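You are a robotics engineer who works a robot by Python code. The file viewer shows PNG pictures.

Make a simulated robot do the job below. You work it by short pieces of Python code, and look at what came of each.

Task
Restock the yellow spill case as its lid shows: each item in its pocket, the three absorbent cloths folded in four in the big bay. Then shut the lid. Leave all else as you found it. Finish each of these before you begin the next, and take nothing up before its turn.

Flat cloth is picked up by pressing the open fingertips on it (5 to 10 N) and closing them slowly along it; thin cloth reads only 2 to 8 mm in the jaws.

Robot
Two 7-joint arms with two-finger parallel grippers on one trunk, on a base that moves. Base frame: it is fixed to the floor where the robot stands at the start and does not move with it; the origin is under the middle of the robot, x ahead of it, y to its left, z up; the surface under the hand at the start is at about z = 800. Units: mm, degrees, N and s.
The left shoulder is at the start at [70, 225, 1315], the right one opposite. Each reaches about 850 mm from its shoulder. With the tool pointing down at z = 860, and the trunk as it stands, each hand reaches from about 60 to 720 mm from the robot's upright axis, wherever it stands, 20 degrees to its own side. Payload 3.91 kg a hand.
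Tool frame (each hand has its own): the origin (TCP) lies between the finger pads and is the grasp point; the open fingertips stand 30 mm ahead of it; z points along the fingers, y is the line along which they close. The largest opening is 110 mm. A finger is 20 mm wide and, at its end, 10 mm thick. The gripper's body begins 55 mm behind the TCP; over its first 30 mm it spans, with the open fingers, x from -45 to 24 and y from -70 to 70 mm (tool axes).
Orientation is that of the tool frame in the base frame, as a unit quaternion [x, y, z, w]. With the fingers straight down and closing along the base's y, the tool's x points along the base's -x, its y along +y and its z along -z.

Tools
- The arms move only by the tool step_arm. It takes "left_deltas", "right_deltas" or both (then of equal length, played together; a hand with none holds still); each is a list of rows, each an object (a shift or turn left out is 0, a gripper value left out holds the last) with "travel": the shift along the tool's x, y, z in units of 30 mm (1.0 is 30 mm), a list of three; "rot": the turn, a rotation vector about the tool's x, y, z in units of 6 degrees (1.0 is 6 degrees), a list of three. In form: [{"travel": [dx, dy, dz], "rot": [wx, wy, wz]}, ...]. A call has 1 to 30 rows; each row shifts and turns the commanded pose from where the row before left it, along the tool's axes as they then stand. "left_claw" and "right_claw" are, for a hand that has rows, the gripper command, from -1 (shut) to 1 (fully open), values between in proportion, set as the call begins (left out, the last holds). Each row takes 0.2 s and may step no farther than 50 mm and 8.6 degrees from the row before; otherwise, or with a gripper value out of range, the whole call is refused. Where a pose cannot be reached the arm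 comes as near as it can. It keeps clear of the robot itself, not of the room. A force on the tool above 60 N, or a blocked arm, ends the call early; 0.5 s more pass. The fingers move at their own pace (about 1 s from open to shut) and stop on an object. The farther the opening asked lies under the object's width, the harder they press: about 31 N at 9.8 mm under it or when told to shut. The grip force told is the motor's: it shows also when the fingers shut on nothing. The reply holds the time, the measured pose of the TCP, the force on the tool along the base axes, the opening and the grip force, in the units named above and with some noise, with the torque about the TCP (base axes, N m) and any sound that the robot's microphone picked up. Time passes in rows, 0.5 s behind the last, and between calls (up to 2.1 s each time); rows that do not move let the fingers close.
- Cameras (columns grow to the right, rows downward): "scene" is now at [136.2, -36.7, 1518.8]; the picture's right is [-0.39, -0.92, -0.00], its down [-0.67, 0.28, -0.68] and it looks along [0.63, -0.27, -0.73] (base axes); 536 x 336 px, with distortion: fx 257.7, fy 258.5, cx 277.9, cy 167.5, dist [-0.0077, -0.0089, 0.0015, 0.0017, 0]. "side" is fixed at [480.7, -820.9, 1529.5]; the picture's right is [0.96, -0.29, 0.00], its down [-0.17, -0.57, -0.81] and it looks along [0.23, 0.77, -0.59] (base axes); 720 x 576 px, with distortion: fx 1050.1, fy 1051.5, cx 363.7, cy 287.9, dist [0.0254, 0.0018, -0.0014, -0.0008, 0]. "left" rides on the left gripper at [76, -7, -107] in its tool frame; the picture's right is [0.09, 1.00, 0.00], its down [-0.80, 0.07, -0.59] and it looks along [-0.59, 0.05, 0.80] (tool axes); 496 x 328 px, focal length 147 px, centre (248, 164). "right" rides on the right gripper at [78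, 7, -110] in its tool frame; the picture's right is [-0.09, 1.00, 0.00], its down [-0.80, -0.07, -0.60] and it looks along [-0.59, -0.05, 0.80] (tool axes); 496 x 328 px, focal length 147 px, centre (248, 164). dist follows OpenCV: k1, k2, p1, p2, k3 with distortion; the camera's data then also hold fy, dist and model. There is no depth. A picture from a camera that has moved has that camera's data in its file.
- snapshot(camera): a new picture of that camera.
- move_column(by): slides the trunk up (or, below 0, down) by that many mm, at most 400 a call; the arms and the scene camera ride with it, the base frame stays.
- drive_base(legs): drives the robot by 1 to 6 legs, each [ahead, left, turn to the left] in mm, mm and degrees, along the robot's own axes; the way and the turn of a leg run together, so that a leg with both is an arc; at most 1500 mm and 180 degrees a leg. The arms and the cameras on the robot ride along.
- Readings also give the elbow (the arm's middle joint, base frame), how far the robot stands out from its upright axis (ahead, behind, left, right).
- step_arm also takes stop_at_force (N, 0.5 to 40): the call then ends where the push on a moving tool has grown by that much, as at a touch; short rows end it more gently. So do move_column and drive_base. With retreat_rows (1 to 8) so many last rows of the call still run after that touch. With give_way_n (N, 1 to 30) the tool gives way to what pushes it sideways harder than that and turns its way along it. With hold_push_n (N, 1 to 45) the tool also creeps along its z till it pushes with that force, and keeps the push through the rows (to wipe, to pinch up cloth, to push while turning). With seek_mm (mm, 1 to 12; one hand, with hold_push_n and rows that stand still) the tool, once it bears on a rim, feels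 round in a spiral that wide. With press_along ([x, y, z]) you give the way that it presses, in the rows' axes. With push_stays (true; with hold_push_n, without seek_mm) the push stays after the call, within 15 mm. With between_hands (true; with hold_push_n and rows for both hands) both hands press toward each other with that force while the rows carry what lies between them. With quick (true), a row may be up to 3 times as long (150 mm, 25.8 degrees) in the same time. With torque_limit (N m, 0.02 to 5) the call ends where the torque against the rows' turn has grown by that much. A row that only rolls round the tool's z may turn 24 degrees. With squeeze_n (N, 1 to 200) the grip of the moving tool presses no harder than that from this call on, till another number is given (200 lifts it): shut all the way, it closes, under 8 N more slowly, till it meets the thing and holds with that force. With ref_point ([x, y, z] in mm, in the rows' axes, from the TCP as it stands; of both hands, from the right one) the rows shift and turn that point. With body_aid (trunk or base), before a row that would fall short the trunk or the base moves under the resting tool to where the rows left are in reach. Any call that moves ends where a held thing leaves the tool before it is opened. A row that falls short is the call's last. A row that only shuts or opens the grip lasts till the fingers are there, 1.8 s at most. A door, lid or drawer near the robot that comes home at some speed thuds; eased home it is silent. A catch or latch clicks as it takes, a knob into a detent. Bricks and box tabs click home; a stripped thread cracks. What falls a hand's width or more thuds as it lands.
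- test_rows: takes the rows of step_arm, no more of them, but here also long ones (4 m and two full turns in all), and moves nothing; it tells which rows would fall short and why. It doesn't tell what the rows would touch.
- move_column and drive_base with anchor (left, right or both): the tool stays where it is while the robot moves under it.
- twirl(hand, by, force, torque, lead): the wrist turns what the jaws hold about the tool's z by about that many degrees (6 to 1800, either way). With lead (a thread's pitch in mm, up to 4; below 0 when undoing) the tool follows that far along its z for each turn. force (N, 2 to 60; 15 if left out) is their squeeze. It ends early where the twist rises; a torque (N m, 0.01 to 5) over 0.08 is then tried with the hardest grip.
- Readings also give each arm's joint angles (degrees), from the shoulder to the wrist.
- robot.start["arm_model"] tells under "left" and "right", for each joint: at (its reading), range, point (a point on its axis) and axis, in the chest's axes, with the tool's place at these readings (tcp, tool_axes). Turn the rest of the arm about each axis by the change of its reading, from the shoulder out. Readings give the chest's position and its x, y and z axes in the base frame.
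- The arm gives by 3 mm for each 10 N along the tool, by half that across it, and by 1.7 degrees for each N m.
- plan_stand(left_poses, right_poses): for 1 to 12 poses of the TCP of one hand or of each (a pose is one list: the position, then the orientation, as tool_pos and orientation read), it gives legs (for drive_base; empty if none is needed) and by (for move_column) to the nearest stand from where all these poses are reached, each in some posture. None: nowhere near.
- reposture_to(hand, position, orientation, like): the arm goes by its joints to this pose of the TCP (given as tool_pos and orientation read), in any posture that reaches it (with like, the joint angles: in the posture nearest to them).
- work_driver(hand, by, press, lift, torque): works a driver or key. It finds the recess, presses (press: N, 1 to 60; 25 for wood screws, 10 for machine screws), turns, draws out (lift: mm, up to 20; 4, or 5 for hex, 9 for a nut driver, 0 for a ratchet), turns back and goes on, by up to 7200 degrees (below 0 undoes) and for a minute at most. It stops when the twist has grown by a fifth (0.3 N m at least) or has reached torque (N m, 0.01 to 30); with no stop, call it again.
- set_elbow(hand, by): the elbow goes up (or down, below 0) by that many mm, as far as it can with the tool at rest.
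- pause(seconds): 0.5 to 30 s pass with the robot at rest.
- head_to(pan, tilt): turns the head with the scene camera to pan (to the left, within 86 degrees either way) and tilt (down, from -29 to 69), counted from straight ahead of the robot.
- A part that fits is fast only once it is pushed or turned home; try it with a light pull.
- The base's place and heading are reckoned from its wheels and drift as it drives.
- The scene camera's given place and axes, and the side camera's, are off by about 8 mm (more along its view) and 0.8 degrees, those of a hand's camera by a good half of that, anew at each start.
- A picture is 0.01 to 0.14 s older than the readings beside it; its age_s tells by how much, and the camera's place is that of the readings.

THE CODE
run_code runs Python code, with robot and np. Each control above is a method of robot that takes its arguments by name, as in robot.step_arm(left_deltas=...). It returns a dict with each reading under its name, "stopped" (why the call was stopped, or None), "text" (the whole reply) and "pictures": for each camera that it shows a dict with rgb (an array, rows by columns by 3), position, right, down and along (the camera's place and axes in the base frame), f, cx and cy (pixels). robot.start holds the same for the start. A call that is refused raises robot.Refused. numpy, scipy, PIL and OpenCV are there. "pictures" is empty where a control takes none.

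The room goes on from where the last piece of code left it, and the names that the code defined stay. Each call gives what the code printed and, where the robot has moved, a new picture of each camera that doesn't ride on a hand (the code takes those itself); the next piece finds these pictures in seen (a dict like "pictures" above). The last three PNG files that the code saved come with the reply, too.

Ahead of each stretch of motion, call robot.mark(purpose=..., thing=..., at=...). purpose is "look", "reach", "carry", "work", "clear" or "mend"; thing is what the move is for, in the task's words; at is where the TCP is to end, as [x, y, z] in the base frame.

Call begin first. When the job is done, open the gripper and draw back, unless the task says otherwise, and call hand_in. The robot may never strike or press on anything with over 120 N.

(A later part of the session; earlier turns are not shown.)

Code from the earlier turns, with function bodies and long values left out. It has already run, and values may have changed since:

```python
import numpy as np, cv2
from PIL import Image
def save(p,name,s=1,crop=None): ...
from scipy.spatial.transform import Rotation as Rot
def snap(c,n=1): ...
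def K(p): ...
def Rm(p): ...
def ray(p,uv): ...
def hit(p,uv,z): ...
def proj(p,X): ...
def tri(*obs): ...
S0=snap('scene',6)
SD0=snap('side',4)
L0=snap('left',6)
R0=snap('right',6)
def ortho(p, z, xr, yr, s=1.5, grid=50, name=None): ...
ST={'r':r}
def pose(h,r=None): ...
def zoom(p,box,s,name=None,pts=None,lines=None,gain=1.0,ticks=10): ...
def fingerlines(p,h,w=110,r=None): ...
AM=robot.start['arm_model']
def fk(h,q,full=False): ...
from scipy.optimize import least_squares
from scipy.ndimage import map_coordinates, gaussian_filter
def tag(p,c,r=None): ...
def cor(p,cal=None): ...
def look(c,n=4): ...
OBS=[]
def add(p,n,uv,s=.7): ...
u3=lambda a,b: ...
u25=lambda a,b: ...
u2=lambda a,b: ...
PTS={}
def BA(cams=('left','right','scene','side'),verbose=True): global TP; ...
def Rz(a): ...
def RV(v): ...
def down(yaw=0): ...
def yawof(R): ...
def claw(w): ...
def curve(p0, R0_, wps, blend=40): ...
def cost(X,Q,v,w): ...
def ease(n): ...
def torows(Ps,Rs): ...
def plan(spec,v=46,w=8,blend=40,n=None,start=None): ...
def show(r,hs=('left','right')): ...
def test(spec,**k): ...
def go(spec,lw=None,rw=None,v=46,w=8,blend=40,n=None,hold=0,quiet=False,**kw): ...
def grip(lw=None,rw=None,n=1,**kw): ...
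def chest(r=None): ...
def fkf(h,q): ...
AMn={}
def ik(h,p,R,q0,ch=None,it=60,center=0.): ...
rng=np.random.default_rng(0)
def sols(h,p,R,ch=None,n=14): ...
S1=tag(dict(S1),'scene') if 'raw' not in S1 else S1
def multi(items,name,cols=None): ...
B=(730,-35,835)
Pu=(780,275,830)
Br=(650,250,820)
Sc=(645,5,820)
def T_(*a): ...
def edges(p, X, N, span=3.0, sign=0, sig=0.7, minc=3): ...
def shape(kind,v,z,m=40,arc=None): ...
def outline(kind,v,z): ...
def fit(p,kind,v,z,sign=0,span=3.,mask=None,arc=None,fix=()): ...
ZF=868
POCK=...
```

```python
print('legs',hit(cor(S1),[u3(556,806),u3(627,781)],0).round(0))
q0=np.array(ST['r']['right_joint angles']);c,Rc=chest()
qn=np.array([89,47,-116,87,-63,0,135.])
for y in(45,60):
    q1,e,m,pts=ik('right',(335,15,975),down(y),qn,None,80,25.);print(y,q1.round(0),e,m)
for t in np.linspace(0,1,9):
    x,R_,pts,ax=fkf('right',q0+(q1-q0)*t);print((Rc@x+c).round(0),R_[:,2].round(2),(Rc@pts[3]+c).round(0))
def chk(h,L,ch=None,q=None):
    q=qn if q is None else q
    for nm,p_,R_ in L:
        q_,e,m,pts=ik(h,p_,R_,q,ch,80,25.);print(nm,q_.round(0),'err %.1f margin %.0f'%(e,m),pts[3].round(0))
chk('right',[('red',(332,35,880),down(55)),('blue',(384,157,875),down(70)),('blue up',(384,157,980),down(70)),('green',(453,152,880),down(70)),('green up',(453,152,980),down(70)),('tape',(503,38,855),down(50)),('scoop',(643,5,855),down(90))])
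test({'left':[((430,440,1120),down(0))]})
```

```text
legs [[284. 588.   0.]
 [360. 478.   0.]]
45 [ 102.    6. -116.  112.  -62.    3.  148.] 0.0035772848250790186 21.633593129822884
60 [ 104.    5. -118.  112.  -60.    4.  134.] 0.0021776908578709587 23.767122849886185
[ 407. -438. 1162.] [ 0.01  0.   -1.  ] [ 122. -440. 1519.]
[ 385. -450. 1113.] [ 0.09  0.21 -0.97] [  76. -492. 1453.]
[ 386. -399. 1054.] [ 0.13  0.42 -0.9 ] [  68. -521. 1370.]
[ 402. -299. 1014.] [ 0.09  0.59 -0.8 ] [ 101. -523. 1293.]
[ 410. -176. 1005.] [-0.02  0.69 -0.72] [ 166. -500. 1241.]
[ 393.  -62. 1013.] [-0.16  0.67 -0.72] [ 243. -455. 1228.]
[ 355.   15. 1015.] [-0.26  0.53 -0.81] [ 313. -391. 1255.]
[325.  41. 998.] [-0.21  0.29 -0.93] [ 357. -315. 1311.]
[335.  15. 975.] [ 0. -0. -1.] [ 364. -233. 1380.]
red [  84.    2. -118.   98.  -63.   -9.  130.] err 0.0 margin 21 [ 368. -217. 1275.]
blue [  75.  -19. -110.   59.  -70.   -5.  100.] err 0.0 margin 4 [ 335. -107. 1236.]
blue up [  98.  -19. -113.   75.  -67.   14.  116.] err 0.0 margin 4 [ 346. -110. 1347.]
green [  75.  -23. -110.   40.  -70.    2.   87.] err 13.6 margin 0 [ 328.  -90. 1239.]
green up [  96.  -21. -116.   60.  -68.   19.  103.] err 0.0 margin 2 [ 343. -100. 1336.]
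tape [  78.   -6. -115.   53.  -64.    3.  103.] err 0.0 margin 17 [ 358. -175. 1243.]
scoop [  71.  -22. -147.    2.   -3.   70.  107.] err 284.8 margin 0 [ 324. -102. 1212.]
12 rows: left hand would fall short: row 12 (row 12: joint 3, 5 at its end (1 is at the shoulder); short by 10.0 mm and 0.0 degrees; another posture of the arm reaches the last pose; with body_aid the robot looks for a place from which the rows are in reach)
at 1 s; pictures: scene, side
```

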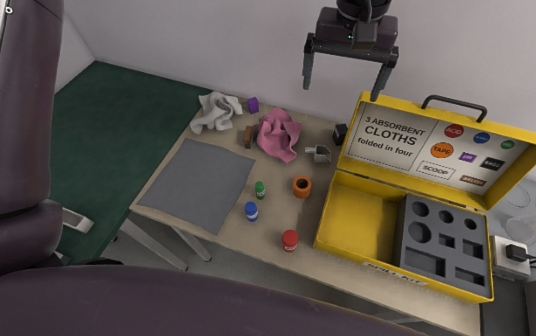

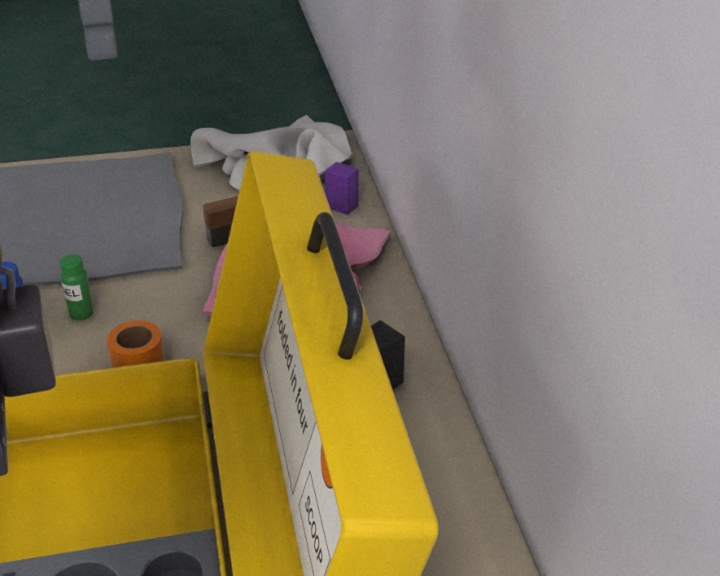

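```python
sp={'left':[((420,310,1130),down(-15))]}
test(sp)
robot.mark(purpose='clear',thing='left hand out of the way of the right arm',at=[420,310,1130])
go(sp)
L1=look('left')
robot.mark(purpose='reach',thing='ACID bottle',at=[335,25,965])
q1=ik('right',(335,25,965),down(55),qn,None,80,25.)[0]
r=robot.reposture_to(hand='right',position=[335,25,965],orientation=Rot.from_matrix(down(55)).as_quat().tolist(),like=q1.tolist());ST['r']=r;show(r)
R1=look('right');save(R1,'a.png',3);save(L1,'b.png',3)
```

```text
9 rows: every row is in reach
left [ 419.2  310.6 1130.1] yaw -14.9 z [ 0.     0.002 -1.   ] F [-2.3, -1.2, -1.0] w 109.9 0.1 q [142.1, 60.0, -137.6, 116.8, -79.2, 20.6, 123.6]
 t 4.4 stopped None ["left joints allow a turn about the tool's z of: [290.0, -50.0]"] chest [4.2, -0.3, 1315.2]
left [ 419.   312.4 1129.1] yaw -14.9 z [ 0.  0. -1.] F [-3.6, -1.7, -0.8] w 109.9 0.0 q [142.9, 59.5, -139.2, 117.2, -78.1, 20.7, 124.0]
right [335.1  25.1 965.1] yaw 54.9 z [-0.005  0.004 -1.   ] F [0.4, 2.1, 0.7] w 109.9 0.1 q [98.8, 5.0, -115.0, 109.8, -63.9, 0.3, 138.0]
 t 10.1 stopped None [] chest [4.9, 2.2, 1317.2]
at 10 s; pictures: scene, side, a.png, b.png
```

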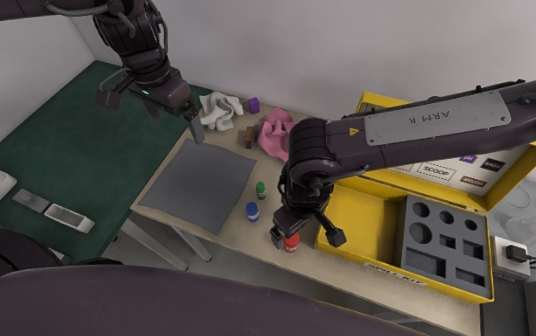

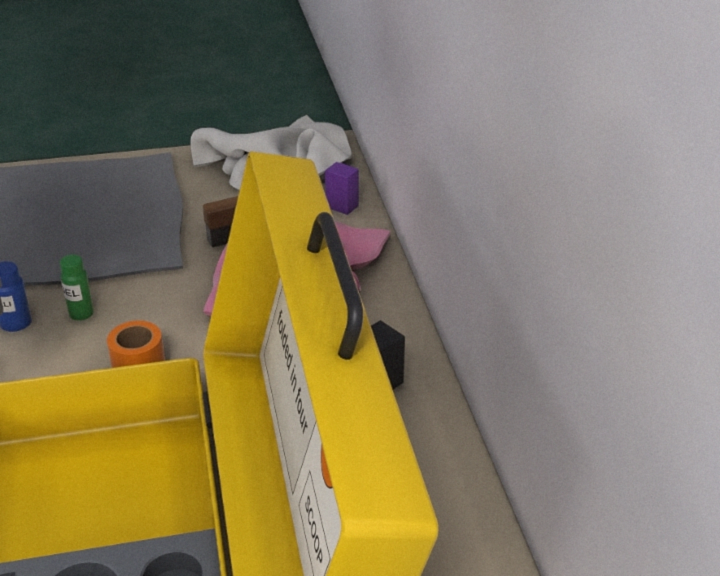

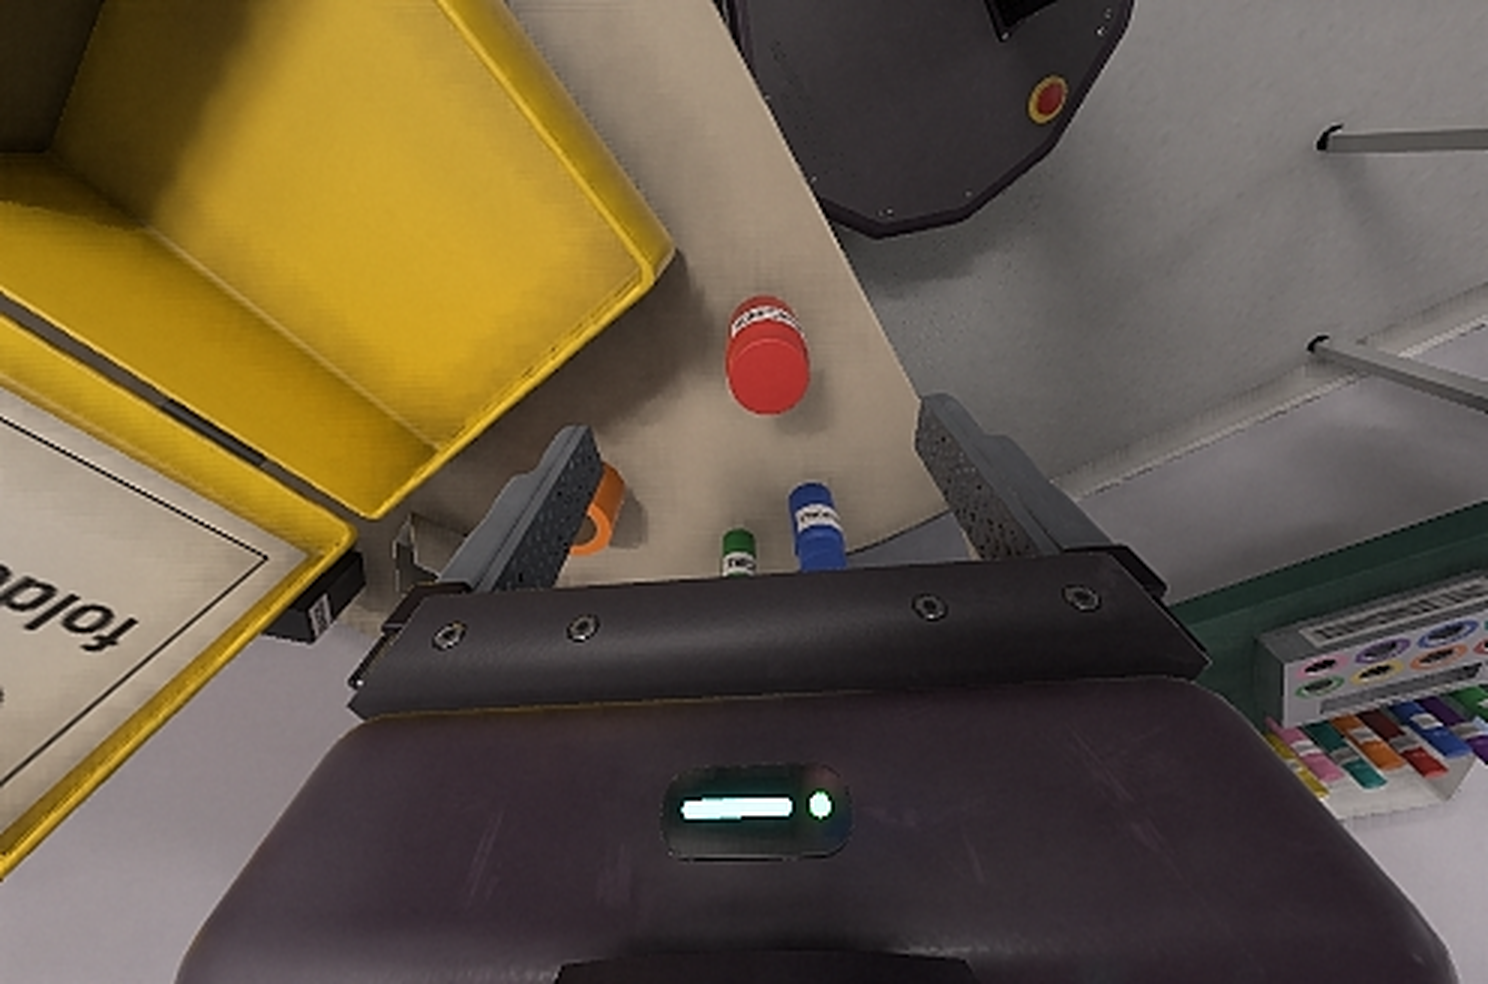

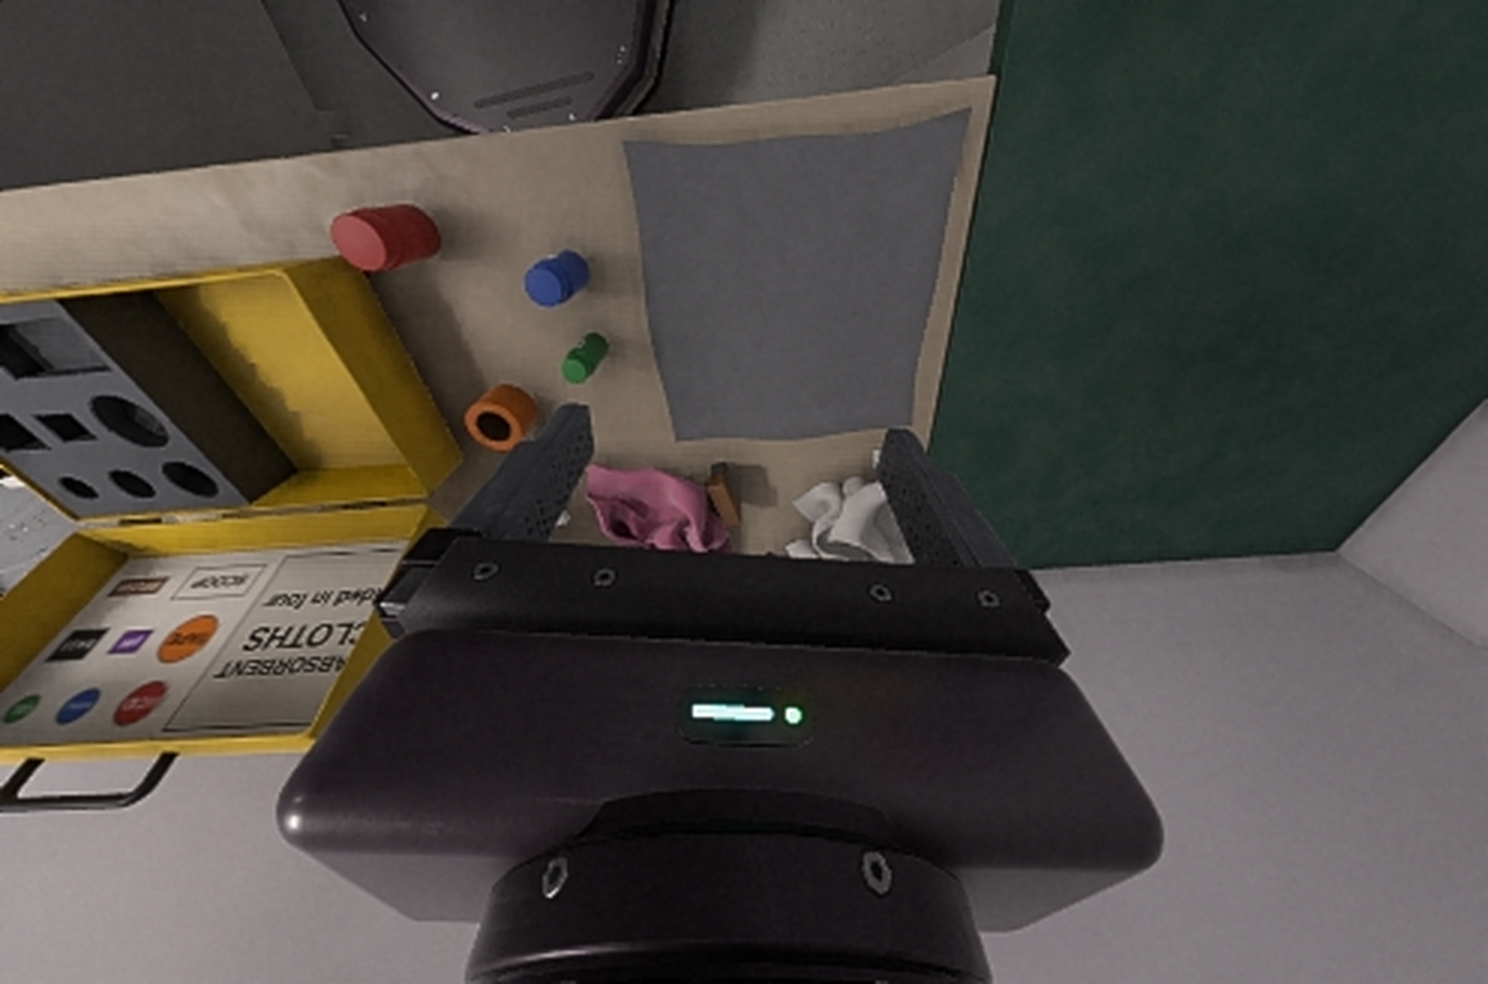

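```python
def addfit(p,n,kind,v,z,sig=.25,**k):
    w,res,cnt=fit(p,kind,v,z,**k);print(p['cam'],n,w.round(1),res,cnt)
    if res<.5:
        OBS[:]=[o for o in OBS if not(o[0] is p and o[1]==n)];add(p,n,proj(cor(p),np.r_[w[:2],z]),sig)
    return w
for n,uv in[('gc1',(676,441)),('gc3',(971,108)),('gc4',(623,141)),('tabl',(995,73)),('ltape',(187,638)),('lph',(128,641)),('lbags',(79,645)),('lbrush',(137,587)),('blue',(545,286)),('green',(575,370)),('h1',(170,755)),('h2',(36,760))]: add(L1,n,u3(*uv))
add(R1,'cfl',u3(650,283),1.);add(R1,'cbl',u3(372,515),1.)
for p_ in(R0,L0,S0,S1,L1):
    for k in POCK:
        u=proj(cor(p_),outline(*POCK[k],ZF))
        if u.min()>3: addfit(p_,'p_'+k,*POCK[k],ZF,sig=.25 if p_ is R0 else .4,sign=1,span=2.5)
for p_ in(R1,L1,S1): addfit(p_,'red','c',[332,35,18],872,span=4 if p_ is R1 else 2.5,sig=.4)
for p_ in(L0,L1,S1,S0,SD0): addfit(p_,'tape','c',[503,38.5,16],847,span=2,sign=1,sig=.4)
BA()
multi([(R1,(332,35,850),30,8,[outline('c',[*PTS['red'][:2],18],PTS['red'][2]),outline('c',[*PTS['red'][:2],20],800)]),(L1,(332,35,850),30,8,[outline('c',[*PTS['red'][:2],18],PTS['red'][2]),outline('c',[*PTS['red'][:2],20],800)])],'a.png')
print(ST['r']['robot x, y, heading'])
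```

```text
right p_acid [ 496.2 -284.5   22.8] 0.1 40
right p_base [ 490.2 -350.7   18.5] 0.09 40
right p_gel [ 484.9 -411.4   15.2] 0.1 40
right p_tape [ 429.1 -281.2   28.7] 0.09 40
right p_pH [ 423.3 -346.8   29.1   37.3   -4.5] 0.03 40
right p_bags [ 418.3 -408.4   39.8   47.9   -4.9] 0.1 40
right p_scoop [ 357.1 -290.7   46.3   94.    -4.6] 0.1 40
right p_brush [ 349.2 -392.4   25.2   65.6   -5. ] 0.02 40
left p_acid [ 495.7 -285.1   22.5] 0.1 40
left p_base [ 490.4 -350.3   18. ] 0.09 40
left p_gel [ 484.9 -410.9   14.8] 0.09 40
left p_tape [ 429.5 -280.8   28.4] 0.1 40
left p_pH [ 423.6 -346.6   28.8   37.4   -4.9] 0.09 40
left p_bags [ 418.5 -407.6   39.    46.9   -4.9] 0.1 40
scene p_acid [ 496.  -284.5   22.1] 0.1 40
scene p_base [ 490.7 -350.    18.1] 0.01 40
scene p_gel [ 485.6 -410.3   14.5] 0.01 40
scene p_tape [ 429.2 -280.5   28.6] 0.1 40
scene p_pH [ 423.9 -346.4   28.8   37.6   -5.5] 0.1 40
scene p_bags [ 418.5 -407.7   39.8   46.9   -4.1] 0.08 40
scene p_scoop [ 357.1 -290.7   45.7   93.5   -4.5] 0.02 40
scene p_brush [ 348.4 -391.9   25.4   65.    -4. ] 0.09 40
scene p_acid [ 494.9 -284.1   22.2] 0.09 40
scene p_base [ 489.6 -349.5   18.2] 0.09 40
scene p_gel [ 484.3 -410.2   14.8] 0.1 40
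scene p_tape [ 428.3 -280.6   28.3] 0.1 40
scene p_pH [ 422.7 -346.1   28.6   37.4   -4.8] 0.09 40
scene p_bags [ 417.2 -407.7   38.6   46.9   -5.3] 0.08 40
scene p_scoop [ 356.3 -291.    45.3   93.8   -4.5] 0.08 40
scene p_brush [ 347.7 -392.    25.4   64.7   -4.4] 0.08 40
left p_acid [ 495.4 -284.5   22.5] 0.16 40
left p_base [ 489.7 -349.4   17.9] 0.1 40
left p_gel [ 483.9 -409.4   14.1] 0.09 40
left p_tape [ 428.7 -280.    28. ] 0.09 40
left p_pH [ 422.8 -345.7   28.2   36.1   -7.2] 0.09 40
right red [332.   34.   18.5] 0.1 35
left red [333.2  37.5  18.2] 0.09 40
scene red [330.6  35.   18.8] 0.1 33
left tape [504.   37.   16.7] 0.09 40
left tape [502.4  40.7  16.6] 0.05 40
scene tape [501.2  39.2  17. ] 0.01 40
scene tape [502.4  39.4  17. ] 0.02 40
side tape [502.2  37.5  17.4] 0.08 40
left [  1.42  -0.84 -12.42  -0.12   0.09   0.18] +- [0.27 0.65 1.46 0.1  0.08 0.06]
right [-2.7  -2.1   7.1  -0.29 -0.12  0.35] +- [0.24 0.67 1.28 0.14 0.09 0.09]
scene [ 2.26 -3.11 -5.48  0.73  0.34 -0.09] +- [1.83 2.08 1.45 0.17 0.14 0.07]
side [ 4.55  2.76 10.74 -0.32 -0.02 -0.41] +- [3.17 3.67 5.73 0.25 0.19 0.39]
tool [ 21.7 -62.   25.5  46.4   9.8  29.8  55.4] rms 0.53
big [('left', 'gc2', array([-1.6, -0.6])), ('left', 'near', array([2.1, 0.7])), ('scene', 'near', array([-1.8,  0.9]))]
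blue [385.1 157.1 865.8]
cbl [553.7 -48.4 874.8]
cfl [340.8 -29.5 874.7]
cfr [ 306.1 -433.1  875.7]
gc1 [573.7 206.7 801.8]
gc2 [599.3 475.1 805.6]
gc3 [332.5 504.7 801.5]
gc4 [305.2 236.3 802.3]
green [454.2 153.1 869.8]
h1 [ 635.  -199.5 1084.8]
h2 [ 625.4 -319.5 1083.8]
lbags [ 609.2 -417.7  973.1]
lbrush [ 591.9 -405.7  911.9]
lph [ 612.2 -358.2  974.6]
ltape [ 618.3 -295.4  974.8]
ltl [ 618.7  -52.  1087.6]
p_acid [ 495.8 -285.2  868.5]
p_bags [ 418.3 -408.8  867.7]
p_base [ 490.4 -350.9  868. ]
p_brush [ 348.8 -392.8  868.1]
p_gel [ 485.  -411.6  868. ]
p_pH [ 423.4 -347.1  868.2]
p_scoop [ 357.  -291.3  868.8]
p_tape [ 429.2 -281.5  867.9]
pinkc [582.4 103.6 812.2]
red [332.8  34.9 869.1]
tabl [315.4 523.1 795. ]
tape [503.4  38.4 844.8]
[0.4, -2.2, -0.1]
at 10 s; pictures: a.png
```

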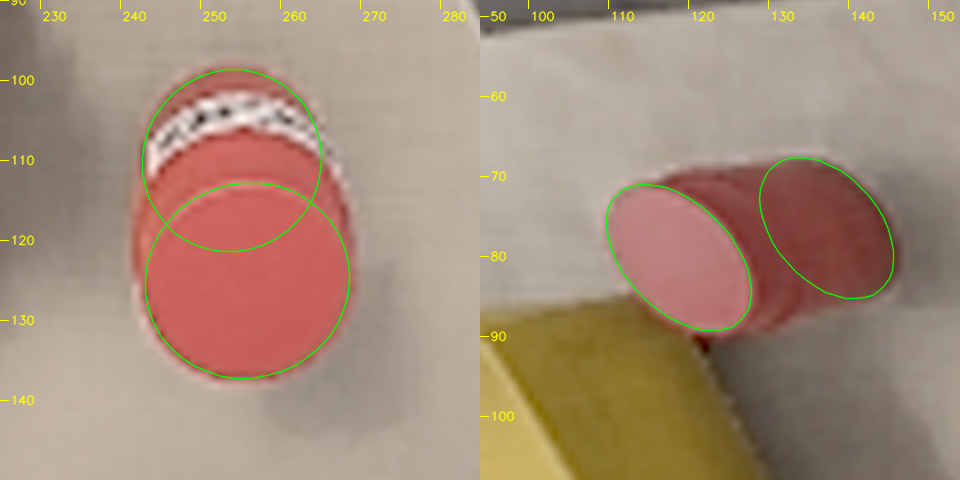

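```python
robot.mark(purpose='reach',thing='ACID bottle',at=[332.8,35,866])
go({'right':[((332.8,35,920),down(55)),((332.8,35,866),down(55))]},rw=72,v=30)
r=grip(rw=0,squeeze_n=25)
G=look('right',2);pg,Rg=pose('right')
if 35<r['right_grip_width']<45:
    sp={'right':[((333,35,975),down(55)),((490,-275,975),down(-4.7)),((495.8,-285.2,943),down(-4.7))]}
    test(sp)
    robot.mark(purpose='carry',thing='ACID bottle',at=[495.8,-285.2,908])
    go(sp,blend=30)
    R2=look('right');save(R2,'a.png',3)
```

```text
right [333.6  34.3 865.7] yaw 54.9 z [ 0.003 -0.005 -1.   ] F [0.0, 1.1, 2.2] w 71.9 0.1 q [87.3, -1.6, -124.2, 97.4, -56.6, -7.1, 132.9]
 t 11.5 stopped None ["right joints allow a turn about the tool's z of: [50.0, -130.0]"] chest [5.1, 2.2, 1316.0]
right [332.4  34.3 866. ] yaw 54.9 z [ 0.005 -0.009 -1.   ] F [0.1, 0.7, 2.3] w 40.6 23.7 q [87.3, -1.7, -124.2, 97.5, -56.9, -7.4, 133.2]
 t 12.9 stopped None ["right joints allow a turn about the tool's z of: [50.0, -130.0]"] chest [5.0, 2.4, 1315.9]
12 rows: every row is in reach
right [ 498.  -284.8  941.6] yaw -4.7 z [ 0.002  0.002 -1.   ] F [0.6, 0.3, 0.7] w 40.6 23.7 q [98.4, 47.6, -123.0, 92.0, -62.8, 4.6, 138.6]
 t 16.2 stopped None ["right joints allow a turn about the tool's z of: [40.0, -320.0]"] chest [5.4, 0.1, 1314.4]
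at 16 s; pictures: scene, side, a.png
```

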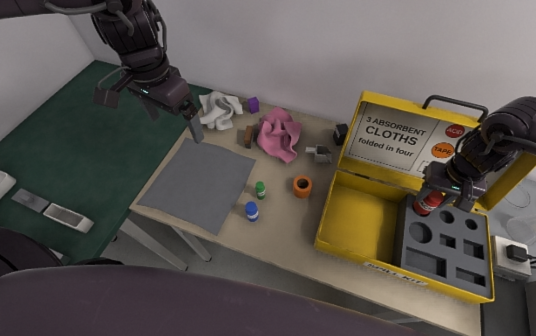

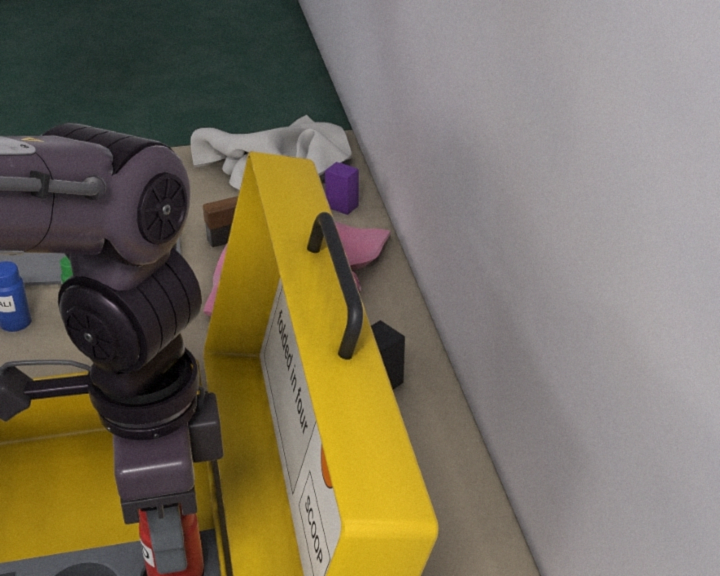

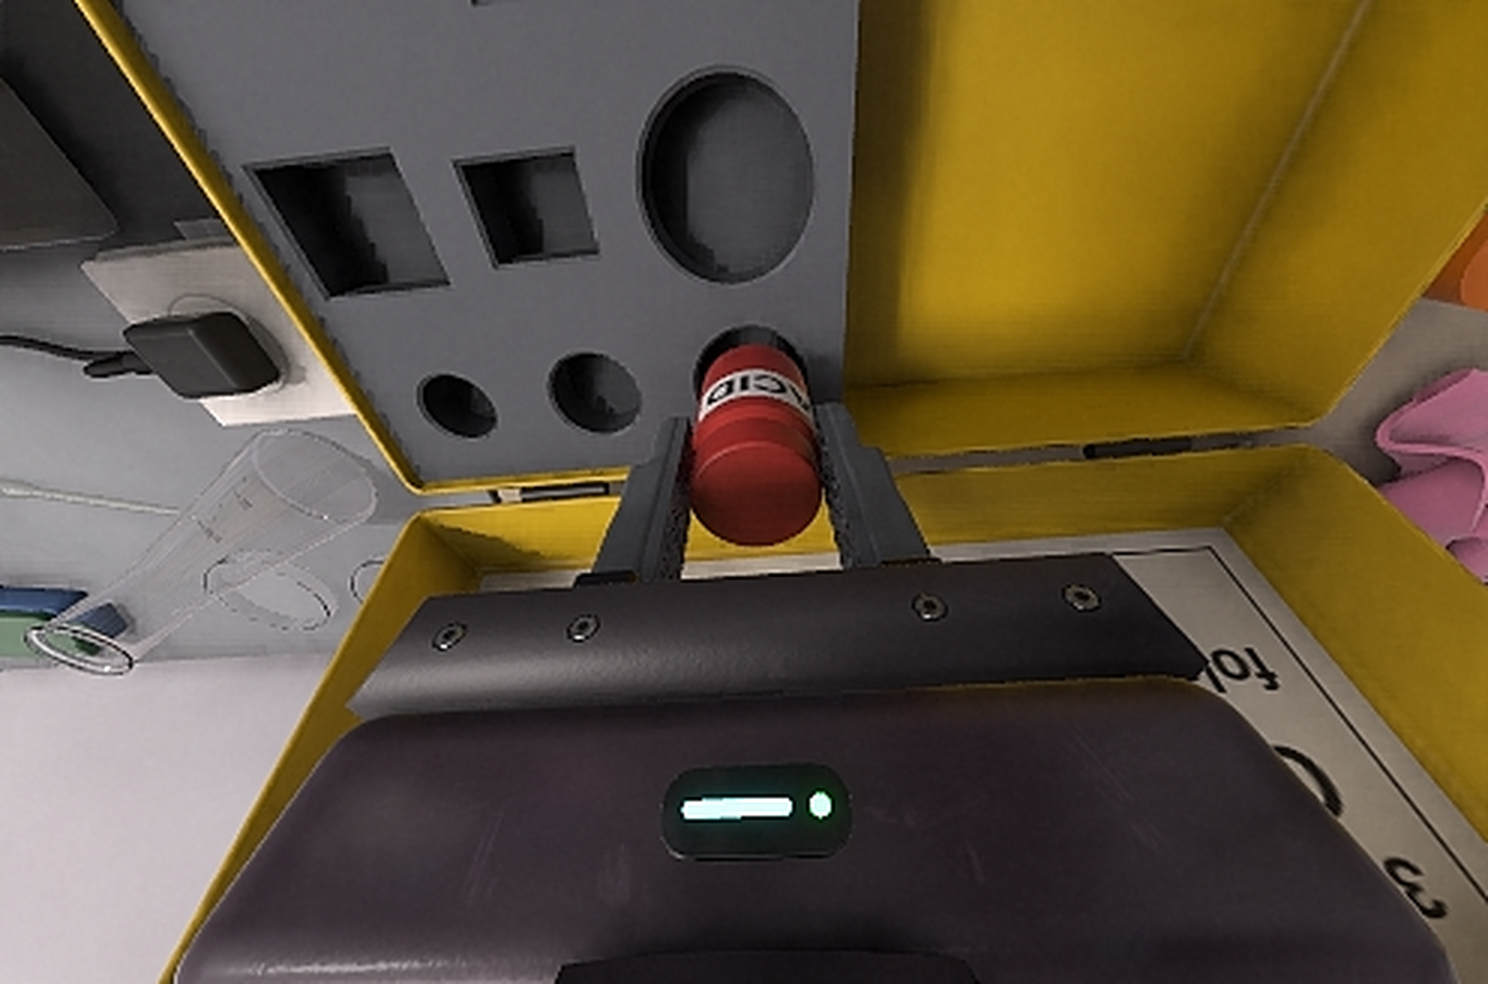

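```python
for k in POCK: POCK[k][1][:2]=PTS['p_'+k][:2]
for k in('base','gel','tape','pH','bags'):
    print(k,POCK[k][1].round(1));addfit(R2,'p_'+k,*POCK[k],ZF-1,sign=1,span=3)
BA(verbose=False);print({k:PTS['p_'+k].round(1) for k in POCK})
p_,R_=pose('right');print(p_)
zb=p_[2]-66;zt=zb+69
print('cap',fit(R2,'c',[p_[0],p_[1],18.3],zt,arc=(-75,75),fix=(2,)),fit(R2,'c',[p_[0],p_[1],18.3],zt))
print('bottom',fit(R2,'c',[p_[0],p_[1],20.7],zb,arc=(115,245),fix=(2,)))
multi([(R2,(496,-285,890),45,8,[outline('c',[*PTS['p_acid'][:2],23],ZF),outline('c',[*p_[:2],20.7],zb),outline('c',[*p_[:2],18.3],zt)]),(R2,(424,-347,868),45,8,[outline(*POCK['pH'],ZF)])],'a.png')
```

```text
base [ 490.4 -350.9   18.5]
right p_base [ 491.2 -351.4   18.6] 0.17 40
gel [ 485.  -411.6   15.2]
right p_gel [ 486.3 -412.2   14.9] 0.1 40
tape [ 429.2 -281.5   28.7]
right p_tape [ 430.  -281.4   28.5] 0.1 39
pH [ 423.4 -347.1   29.1   37.3   -4.6]
right p_pH [ 424.4 -347.3   28.9   37.1   -4.6] 0.09 40
bags [ 418.3 -408.8   39.8   47.9   -4.9]
right p_bags [ 419.1 -409.4   38.8   46.8   -4.9] 0.1 40
left [  1.33  -1.15 -13.13  -0.22   0.15   0.16] +- [0.26 0.6  1.42 0.07 0.06 0.05]
right [-2.74 -2.46  6.43 -0.44 -0.11  0.36] +- [0.22 0.61 1.23 0.1  0.08 0.08]
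scene [ 2.16 -2.89 -6.03  0.79  0.33 -0.11] +- [1.8  2.05 1.42 0.17 0.13 0.06]
side [ 4.03  2.2  10.19 -0.3   0.02 -0.51] +- [3.15 3.63 5.69 0.25 0.19 0.38]
tool [ 22.1 -62.2  25.6  46.6   9.8  29.8  55.7] rms 0.54
big [('left', 'gc2', array([-1.7, -0.6])), ('left', 'near', array([2.1, 0.8])), ('scene', 'near', array([-1.5,  1. ]))]
{'acid': array([ 496.3, -285. ,  868.9]), 'base': array([ 490.8, -351. ,  868.2]), 'gel': array([ 485.7, -411.6,  868.2]), 'tape': array([ 429.7, -281.3,  868.2]), 'pH': array([ 424.1, -347. ,  868.4]), 'bags': array([ 418.9, -408.8,  867.9]), 'scoop': array([ 357.4, -291.3,  869. ]), 'brush': array([ 349.2, -392.8,  868.3])}
[ 498.  -284.8  941.6]
cap (array([ 500.24489194, -285.05669951,   18.30215929]), np.float64(0.1), np.int64(40)) (array([ 499.58766595, -285.12979597,   18.79957573]), np.float64(0.2), np.int64(39))
bottom (array([ 498.95246756, -284.46260677,   20.70162808]), np.float64(0.1), np.int64(40))
at 16 s; pictures: a.png
```

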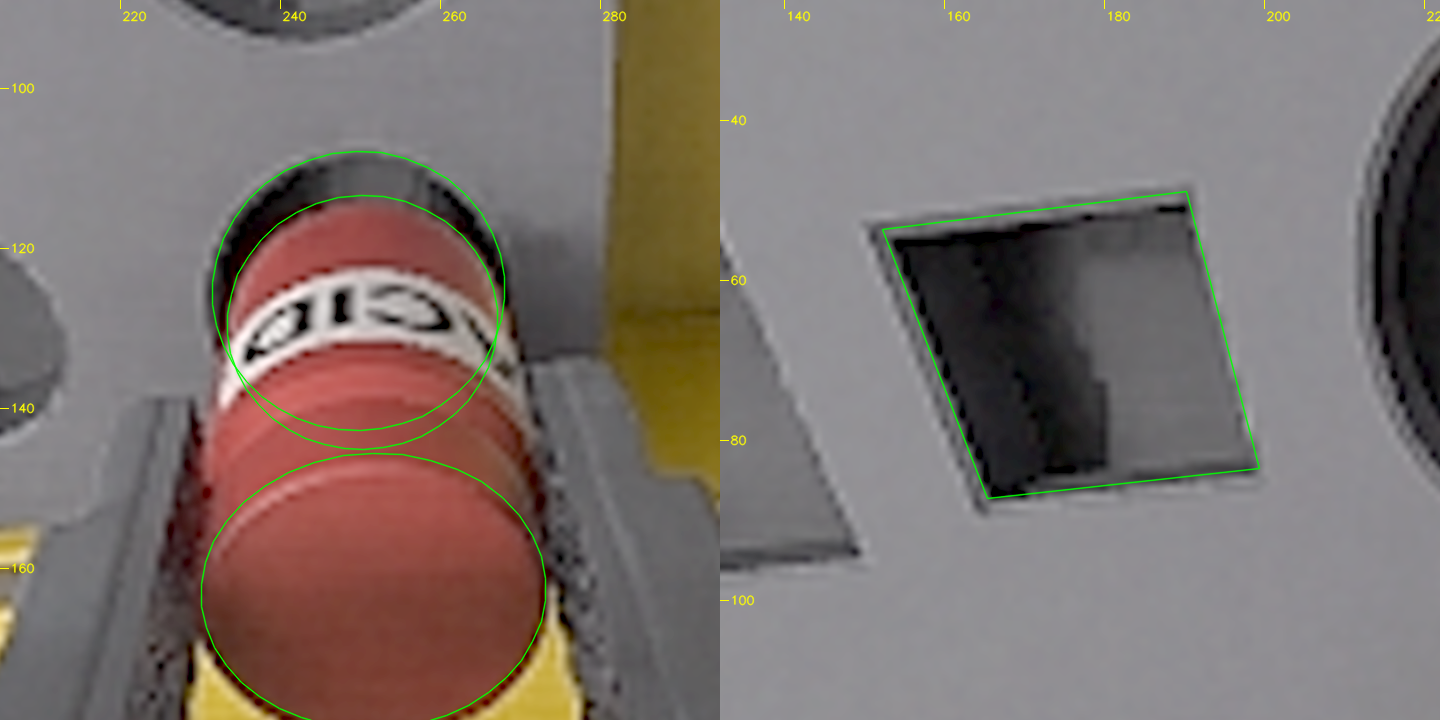

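```python
p_,R_=pose('right');t=p_+[-2.7,-0.1,0]
r=go({'right':[((t[0],t[1],937),R_),((t[0],t[1],895),R_)]},v=6,blend=3,stop_at_force=7)
print(r['right_moment'])
R3=look('right',2);zoom(R3,(150,60,350,210),5,'a.png',gain=1.5)
```

```text
right [ 495.1 -284.8  916.1] yaw -4.7 z [ 0.002  0.002 -1.   ] F [2.0, 1.1, 2.2] w 40.6 23.7 q [94.9, 46.9, -123.1, 90.3, -60.2, 3.0, 138.0]
 t 18.2 stopped stopped in row 7 (right hand): the force on the tool changed by as much as was asked; the commanded pose now lies on the row's line, as far along as the tool got ["right joints allow a turn about the tool's z of: [40.0, -320.0]", "stopped in row 7 (right hand): the force on the tool changed by as much as was asked; the commanded pose now lies on the row's line, as far along as the tool got"] chest [5.3, 0.1, 1314.3]
[0.06, 0.49, 0.35]
at 18 s; pictures: scene, side, a.png
```

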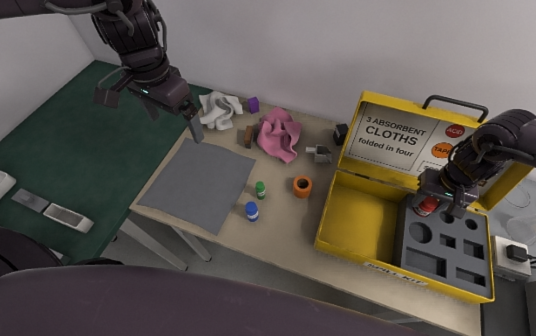

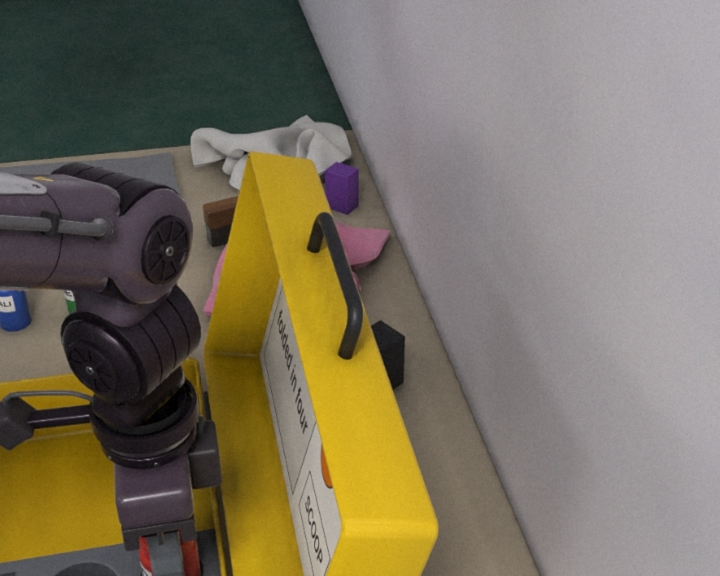

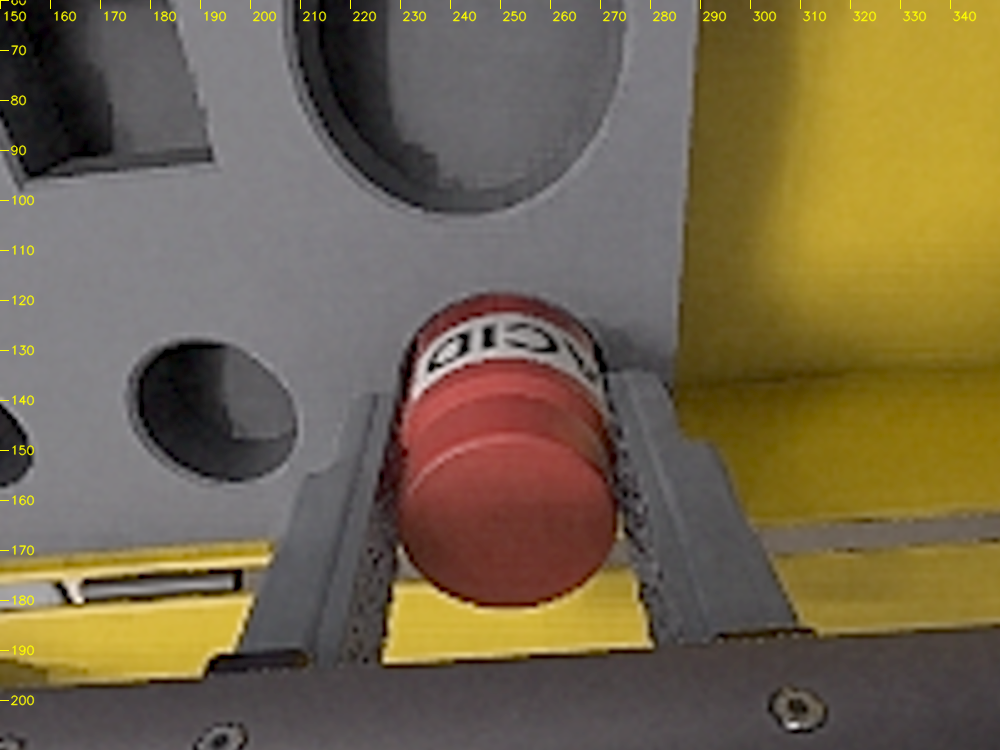

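```python
for k in POCK: POCK[k][1][:2]=PTS['p_'+k][:2]
def inner(k,d=1.):
    kd,v=POCK[k];v=v.copy()
    if kd=='c':v[2]-=d
    else:v[2:4]-=2*d
    return kd,v
multi([(R3,(491,-351,860),30,8,[outline(*inner('base'),z) for z in(850,840,830)]),(R2,(486,-411,860),30,8,[outline(*inner('gel'),z) for z in(850,840)]),(R2,(420,-408,860),40,6,[outline(*inner('bags'),z) for z in(850,840)]),
(R3,(491,-351,860),30,8),(R2,(486,-411,860),30,8),(R2,(420,-408,860),40,6)],'a.png',3)
```

```text
at 18 s; pictures: a.png
```

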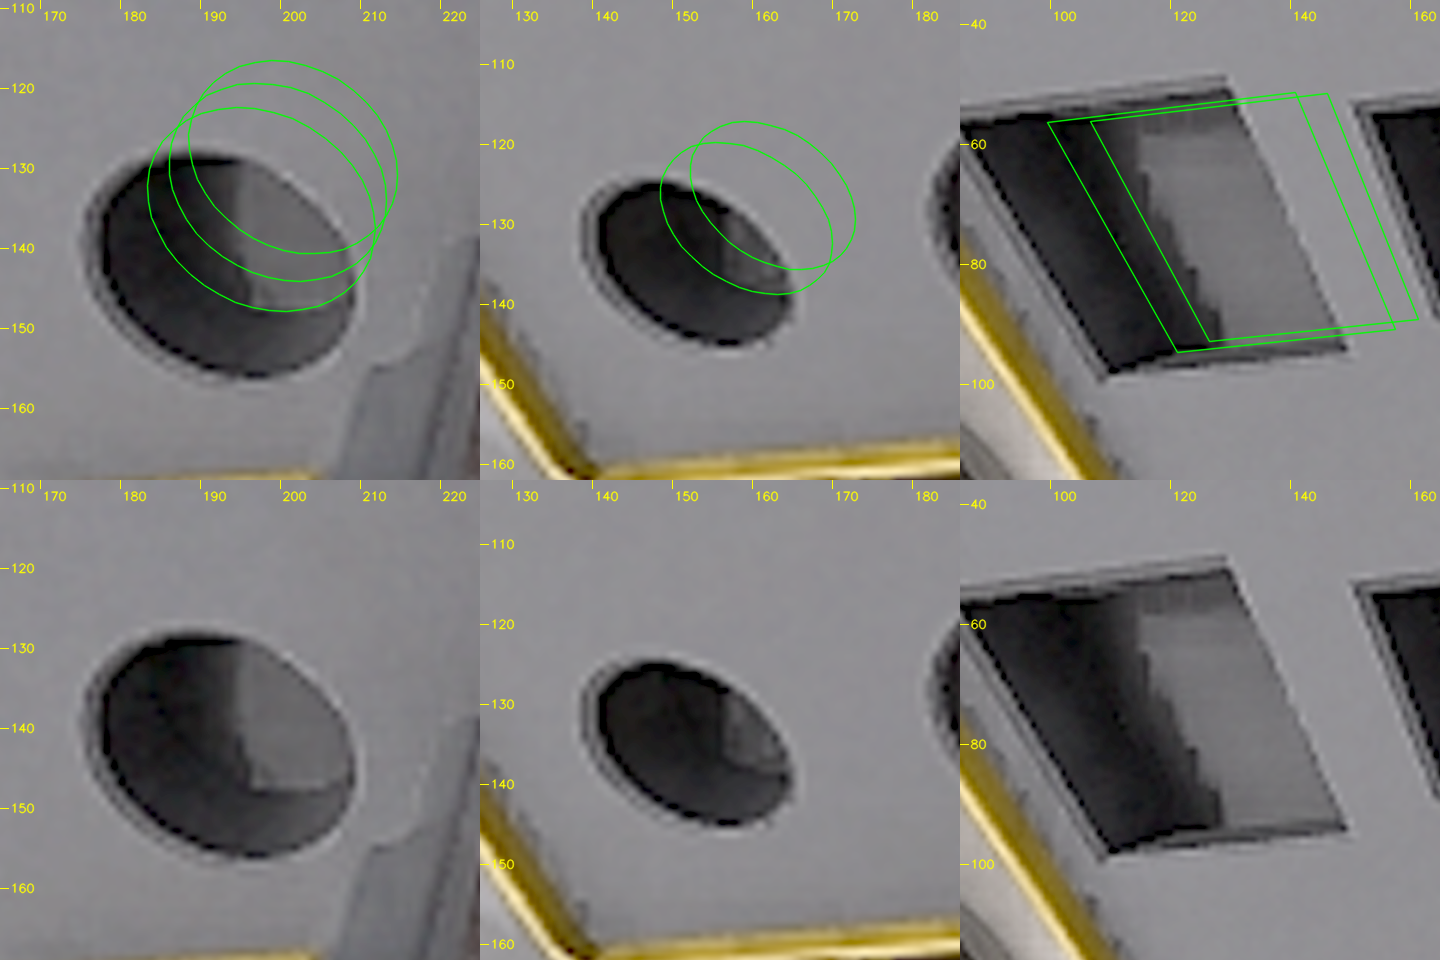

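```python
robot.mark(purpose='clear',thing='ACID bottle',at=[495,-285,975])
grip(rw=66)
p_,R_=pose('right')
robot.mark(purpose='reach',thing='TAPE roll',at=[503.4,38.4,856])
sp={'right':[((p_[0],p_[1],975),R_),((470,-100,975),None),((497,32,950),down(45)),((503,38,915),down(45))]}
test(sp);go(sp,rw=80,blend=30)
R4=look('right');save(R4,'a.png',2)
w=fit(R4,'c',[503.4,38.4,16.5],845,sign=1,span=4);print(w)
w2=fit(R4,'c',[503.4,38.4,26],845,span=4);print(w2)
multi([(R4,(503,38,835),40,8,[outline('c',w[0],845),outline('c',w2[0],845),outline('c',w2[0],800)])],'b.png')
```

```text
right [ 495.2 -284.8  916.5] yaw -4.7 z [ 0.002  0.002 -1.   ] F [2.0, 1.0, 2.7] w 65.5 0.0 q [94.9, 46.8, -123.1, 90.2, -60.2, 3.1, 138.0]
 t 18.9 stopped None ["right joints allow a turn about the tool's z of: [40.0, -320.0]"] chest [5.1, 0.3, 1314.4]
10 rows: every row is in reach
right [501.6  38.2 915.5] yaw 45.2 z [ 0.002  0.001 -1.   ] F [-1.0, 1.0, 1.0] w 79.5 0.0 q [90.7, -3.3, -119.7, 68.0, -62.0, 11.1, 118.8]
 t 22.0 stopped None ["right joints allow a turn about the tool's z of: [70.0, -310.0]"] chest [5.6, 2.2, 1313.4]
(array([504.09001488,  37.79294248,  17.28403737]), np.float64(0.09), np.int64(40))
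(array([504.05812006,  37.74646134,  26.8498415 ]), np.float64(0.1), np.int64(40))
at 22 s; pictures: scene, side, a.png, b.png
```

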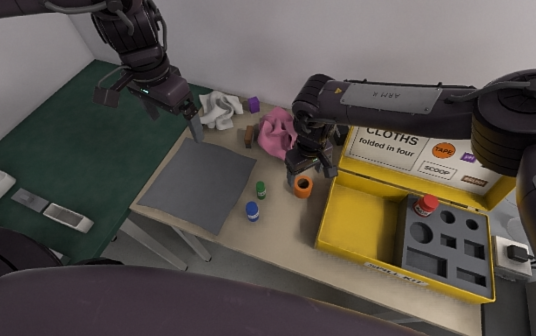

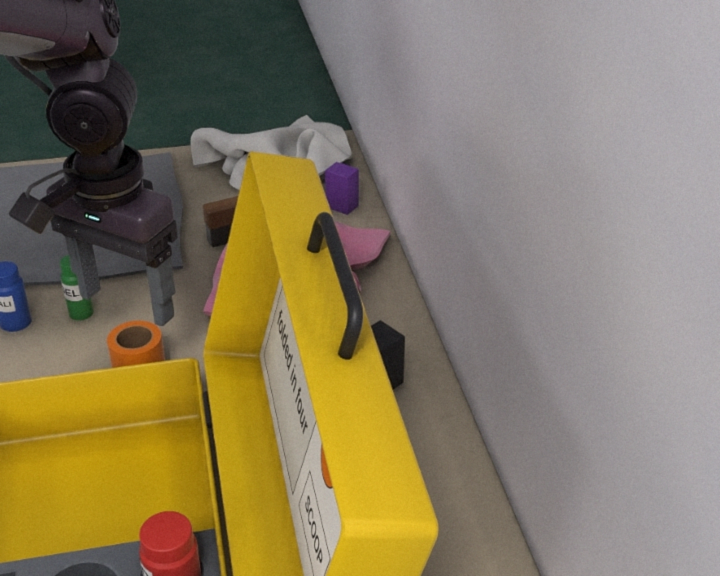

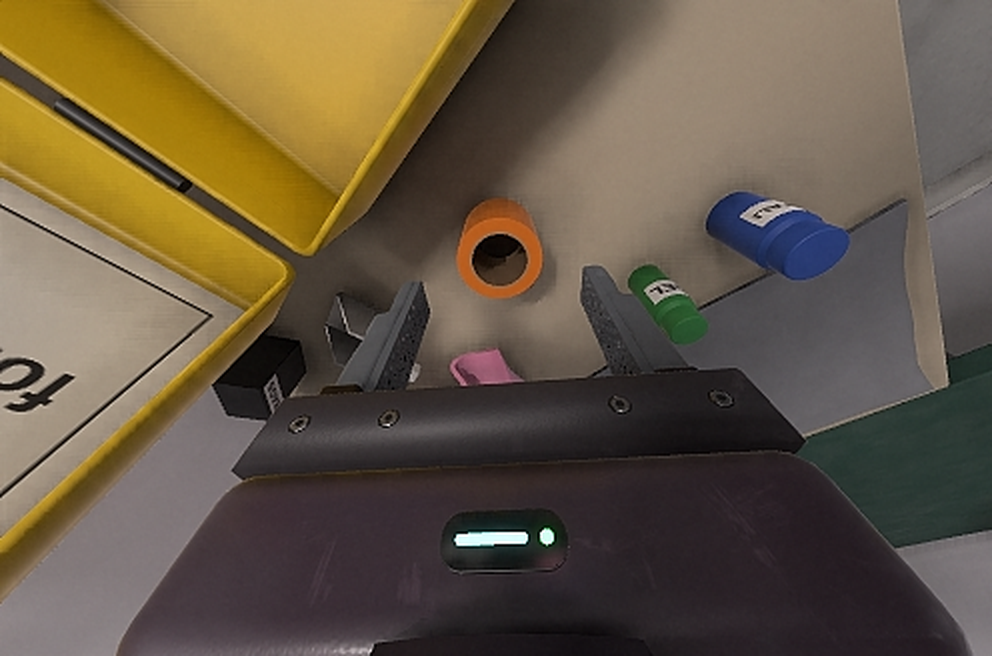

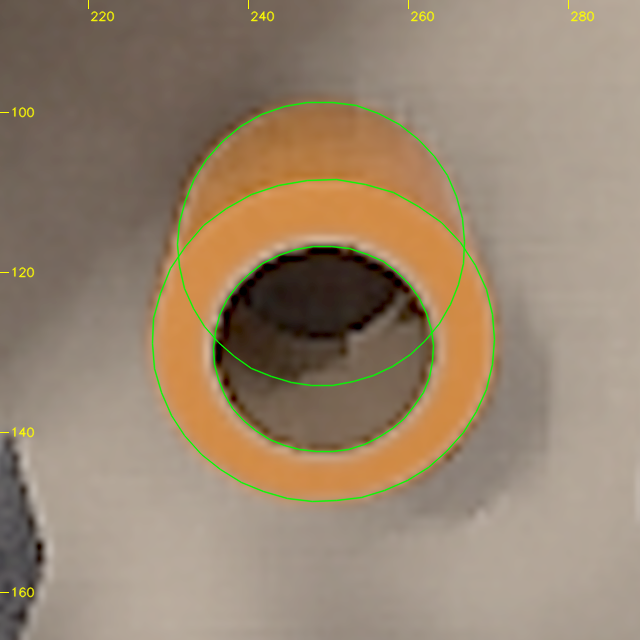

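```python
go({'right':[((504,37.8,895),down(45)),((504,37.8,857),down(45))]},v=25,blend=10)
r=grip(rw=0)
pg,Rg=pose('right')
if 48<r['right_grip_width']<58:
    sp={'right':[((502,37,955),down(45)),((430,-270,955),down(20)),((429.8,-281.3,932),down(20))]}
    robot.mark(purpose='carry',thing='TAPE roll',at=[429.8,-281.3,907])
    go(sp,blend=25)
    R5=look('right');save(R5,'a.png',2)
    p_,R_=pose('right');zb=p_[2]-(pg[2]-800);zt=zb+45
    w=fit(R5,'c',[*p_[:2],17.3],zt,sign=1,span=4);print(w)
    for k in('scoop','brush','pH','bags','base','gel'): print(k,POCK[k][1].round(1),fit(R5,*POCK[k],ZF-1,sign=1))
    multi([(R5,(430,-281,880),50,7,[outline('c',w[0],zt),outline('c',[*w[0][:2],26.8],zb),outline(*POCK['tape'],ZF)])],'b.png')
```

```text
right [503.9  37.6 856.4] yaw 44.7 z [-0.004 -0.002 -1.   ] F [-0.5, -0.3, 0.4] w 79.5 0.2 q [83.4, -7.3, -124.6, 58.6, -57.3, 11.0, 116.4]
 t 23.1 stopped None ["right joints allow a turn about the tool's z of: [120.0, -300.0]"] chest [5.5, 2.5, 1314.3]
right [504.3  37.3 856.9] yaw 44.8 z [-0.002  0.006 -1.   ] F [0.5, -0.7, -0.3] w 53.1 24.7 q [83.5, -6.9, -124.3, 58.9, -57.0, 10.9, 116.2]
 t 24.7 stopped None ["right joints allow a turn about the tool's z of: [120.0, -300.0]"] chest [5.4, 2.5, 1314.3]
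right [ 430.4 -281.   933.4] yaw 20.1 z [ 0.001 -0.006 -1.   ] F [1.4, -0.8, 1.1] w 53.1 24.2 q [99.0, 55.8, -124.7, 106.8, -62.5, -3.1, 118.6]
 t 28.0 stopped None ["right joints allow a turn about the tool's z of: [50.0, -290.0]"] chest [4.9, 0.2, 1314.9]
(array([ 430.70751472, -281.21635573,   17.41843242]), np.float64(0.11), np.int64(40))
scoop [ 357.4 -291.3   46.3   94.    -4.6] (array([ 357.67839517, -290.82754982,   45.27050964,   93.55784546,
         -4.8533821 ]), np.float64(0.1), np.int64(40))
brush [ 349.2 -392.8   25.2   65.6   -5.1] (array([ 348.87080914, -393.06024868,   25.42896405,   65.19792885,
         -5.05572105]), np.float64(0.08), np.int64(20))
pH [ 424.1 -347.    29.1   37.3   -4.6] (array([ 424.494702  , -347.28044068,   29.57130339,   37.20016994,
         -4.54814511]), np.float64(0.19), np.int64(36))
bags [ 418.9 -408.8   39.8   47.9   -4.9] (array([ 419.16823666, -409.31510879,   39.67025407,   47.28724673,
         -4.52757899]), np.float64(0.11), np.int64(40))
base [ 490.8 -351.    18.5] (array([ 492.18562276, -351.54105325,   18.57930472]), np.float64(0.11), np.int64(32))
gel [ 485.7 -411.6   15.2] (array([ 486.89698333, -412.43657456,   14.96863188]), np.float64(0.09), np.int64(40))
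at 28 s; pictures: scene, side, a.png, b.png
```

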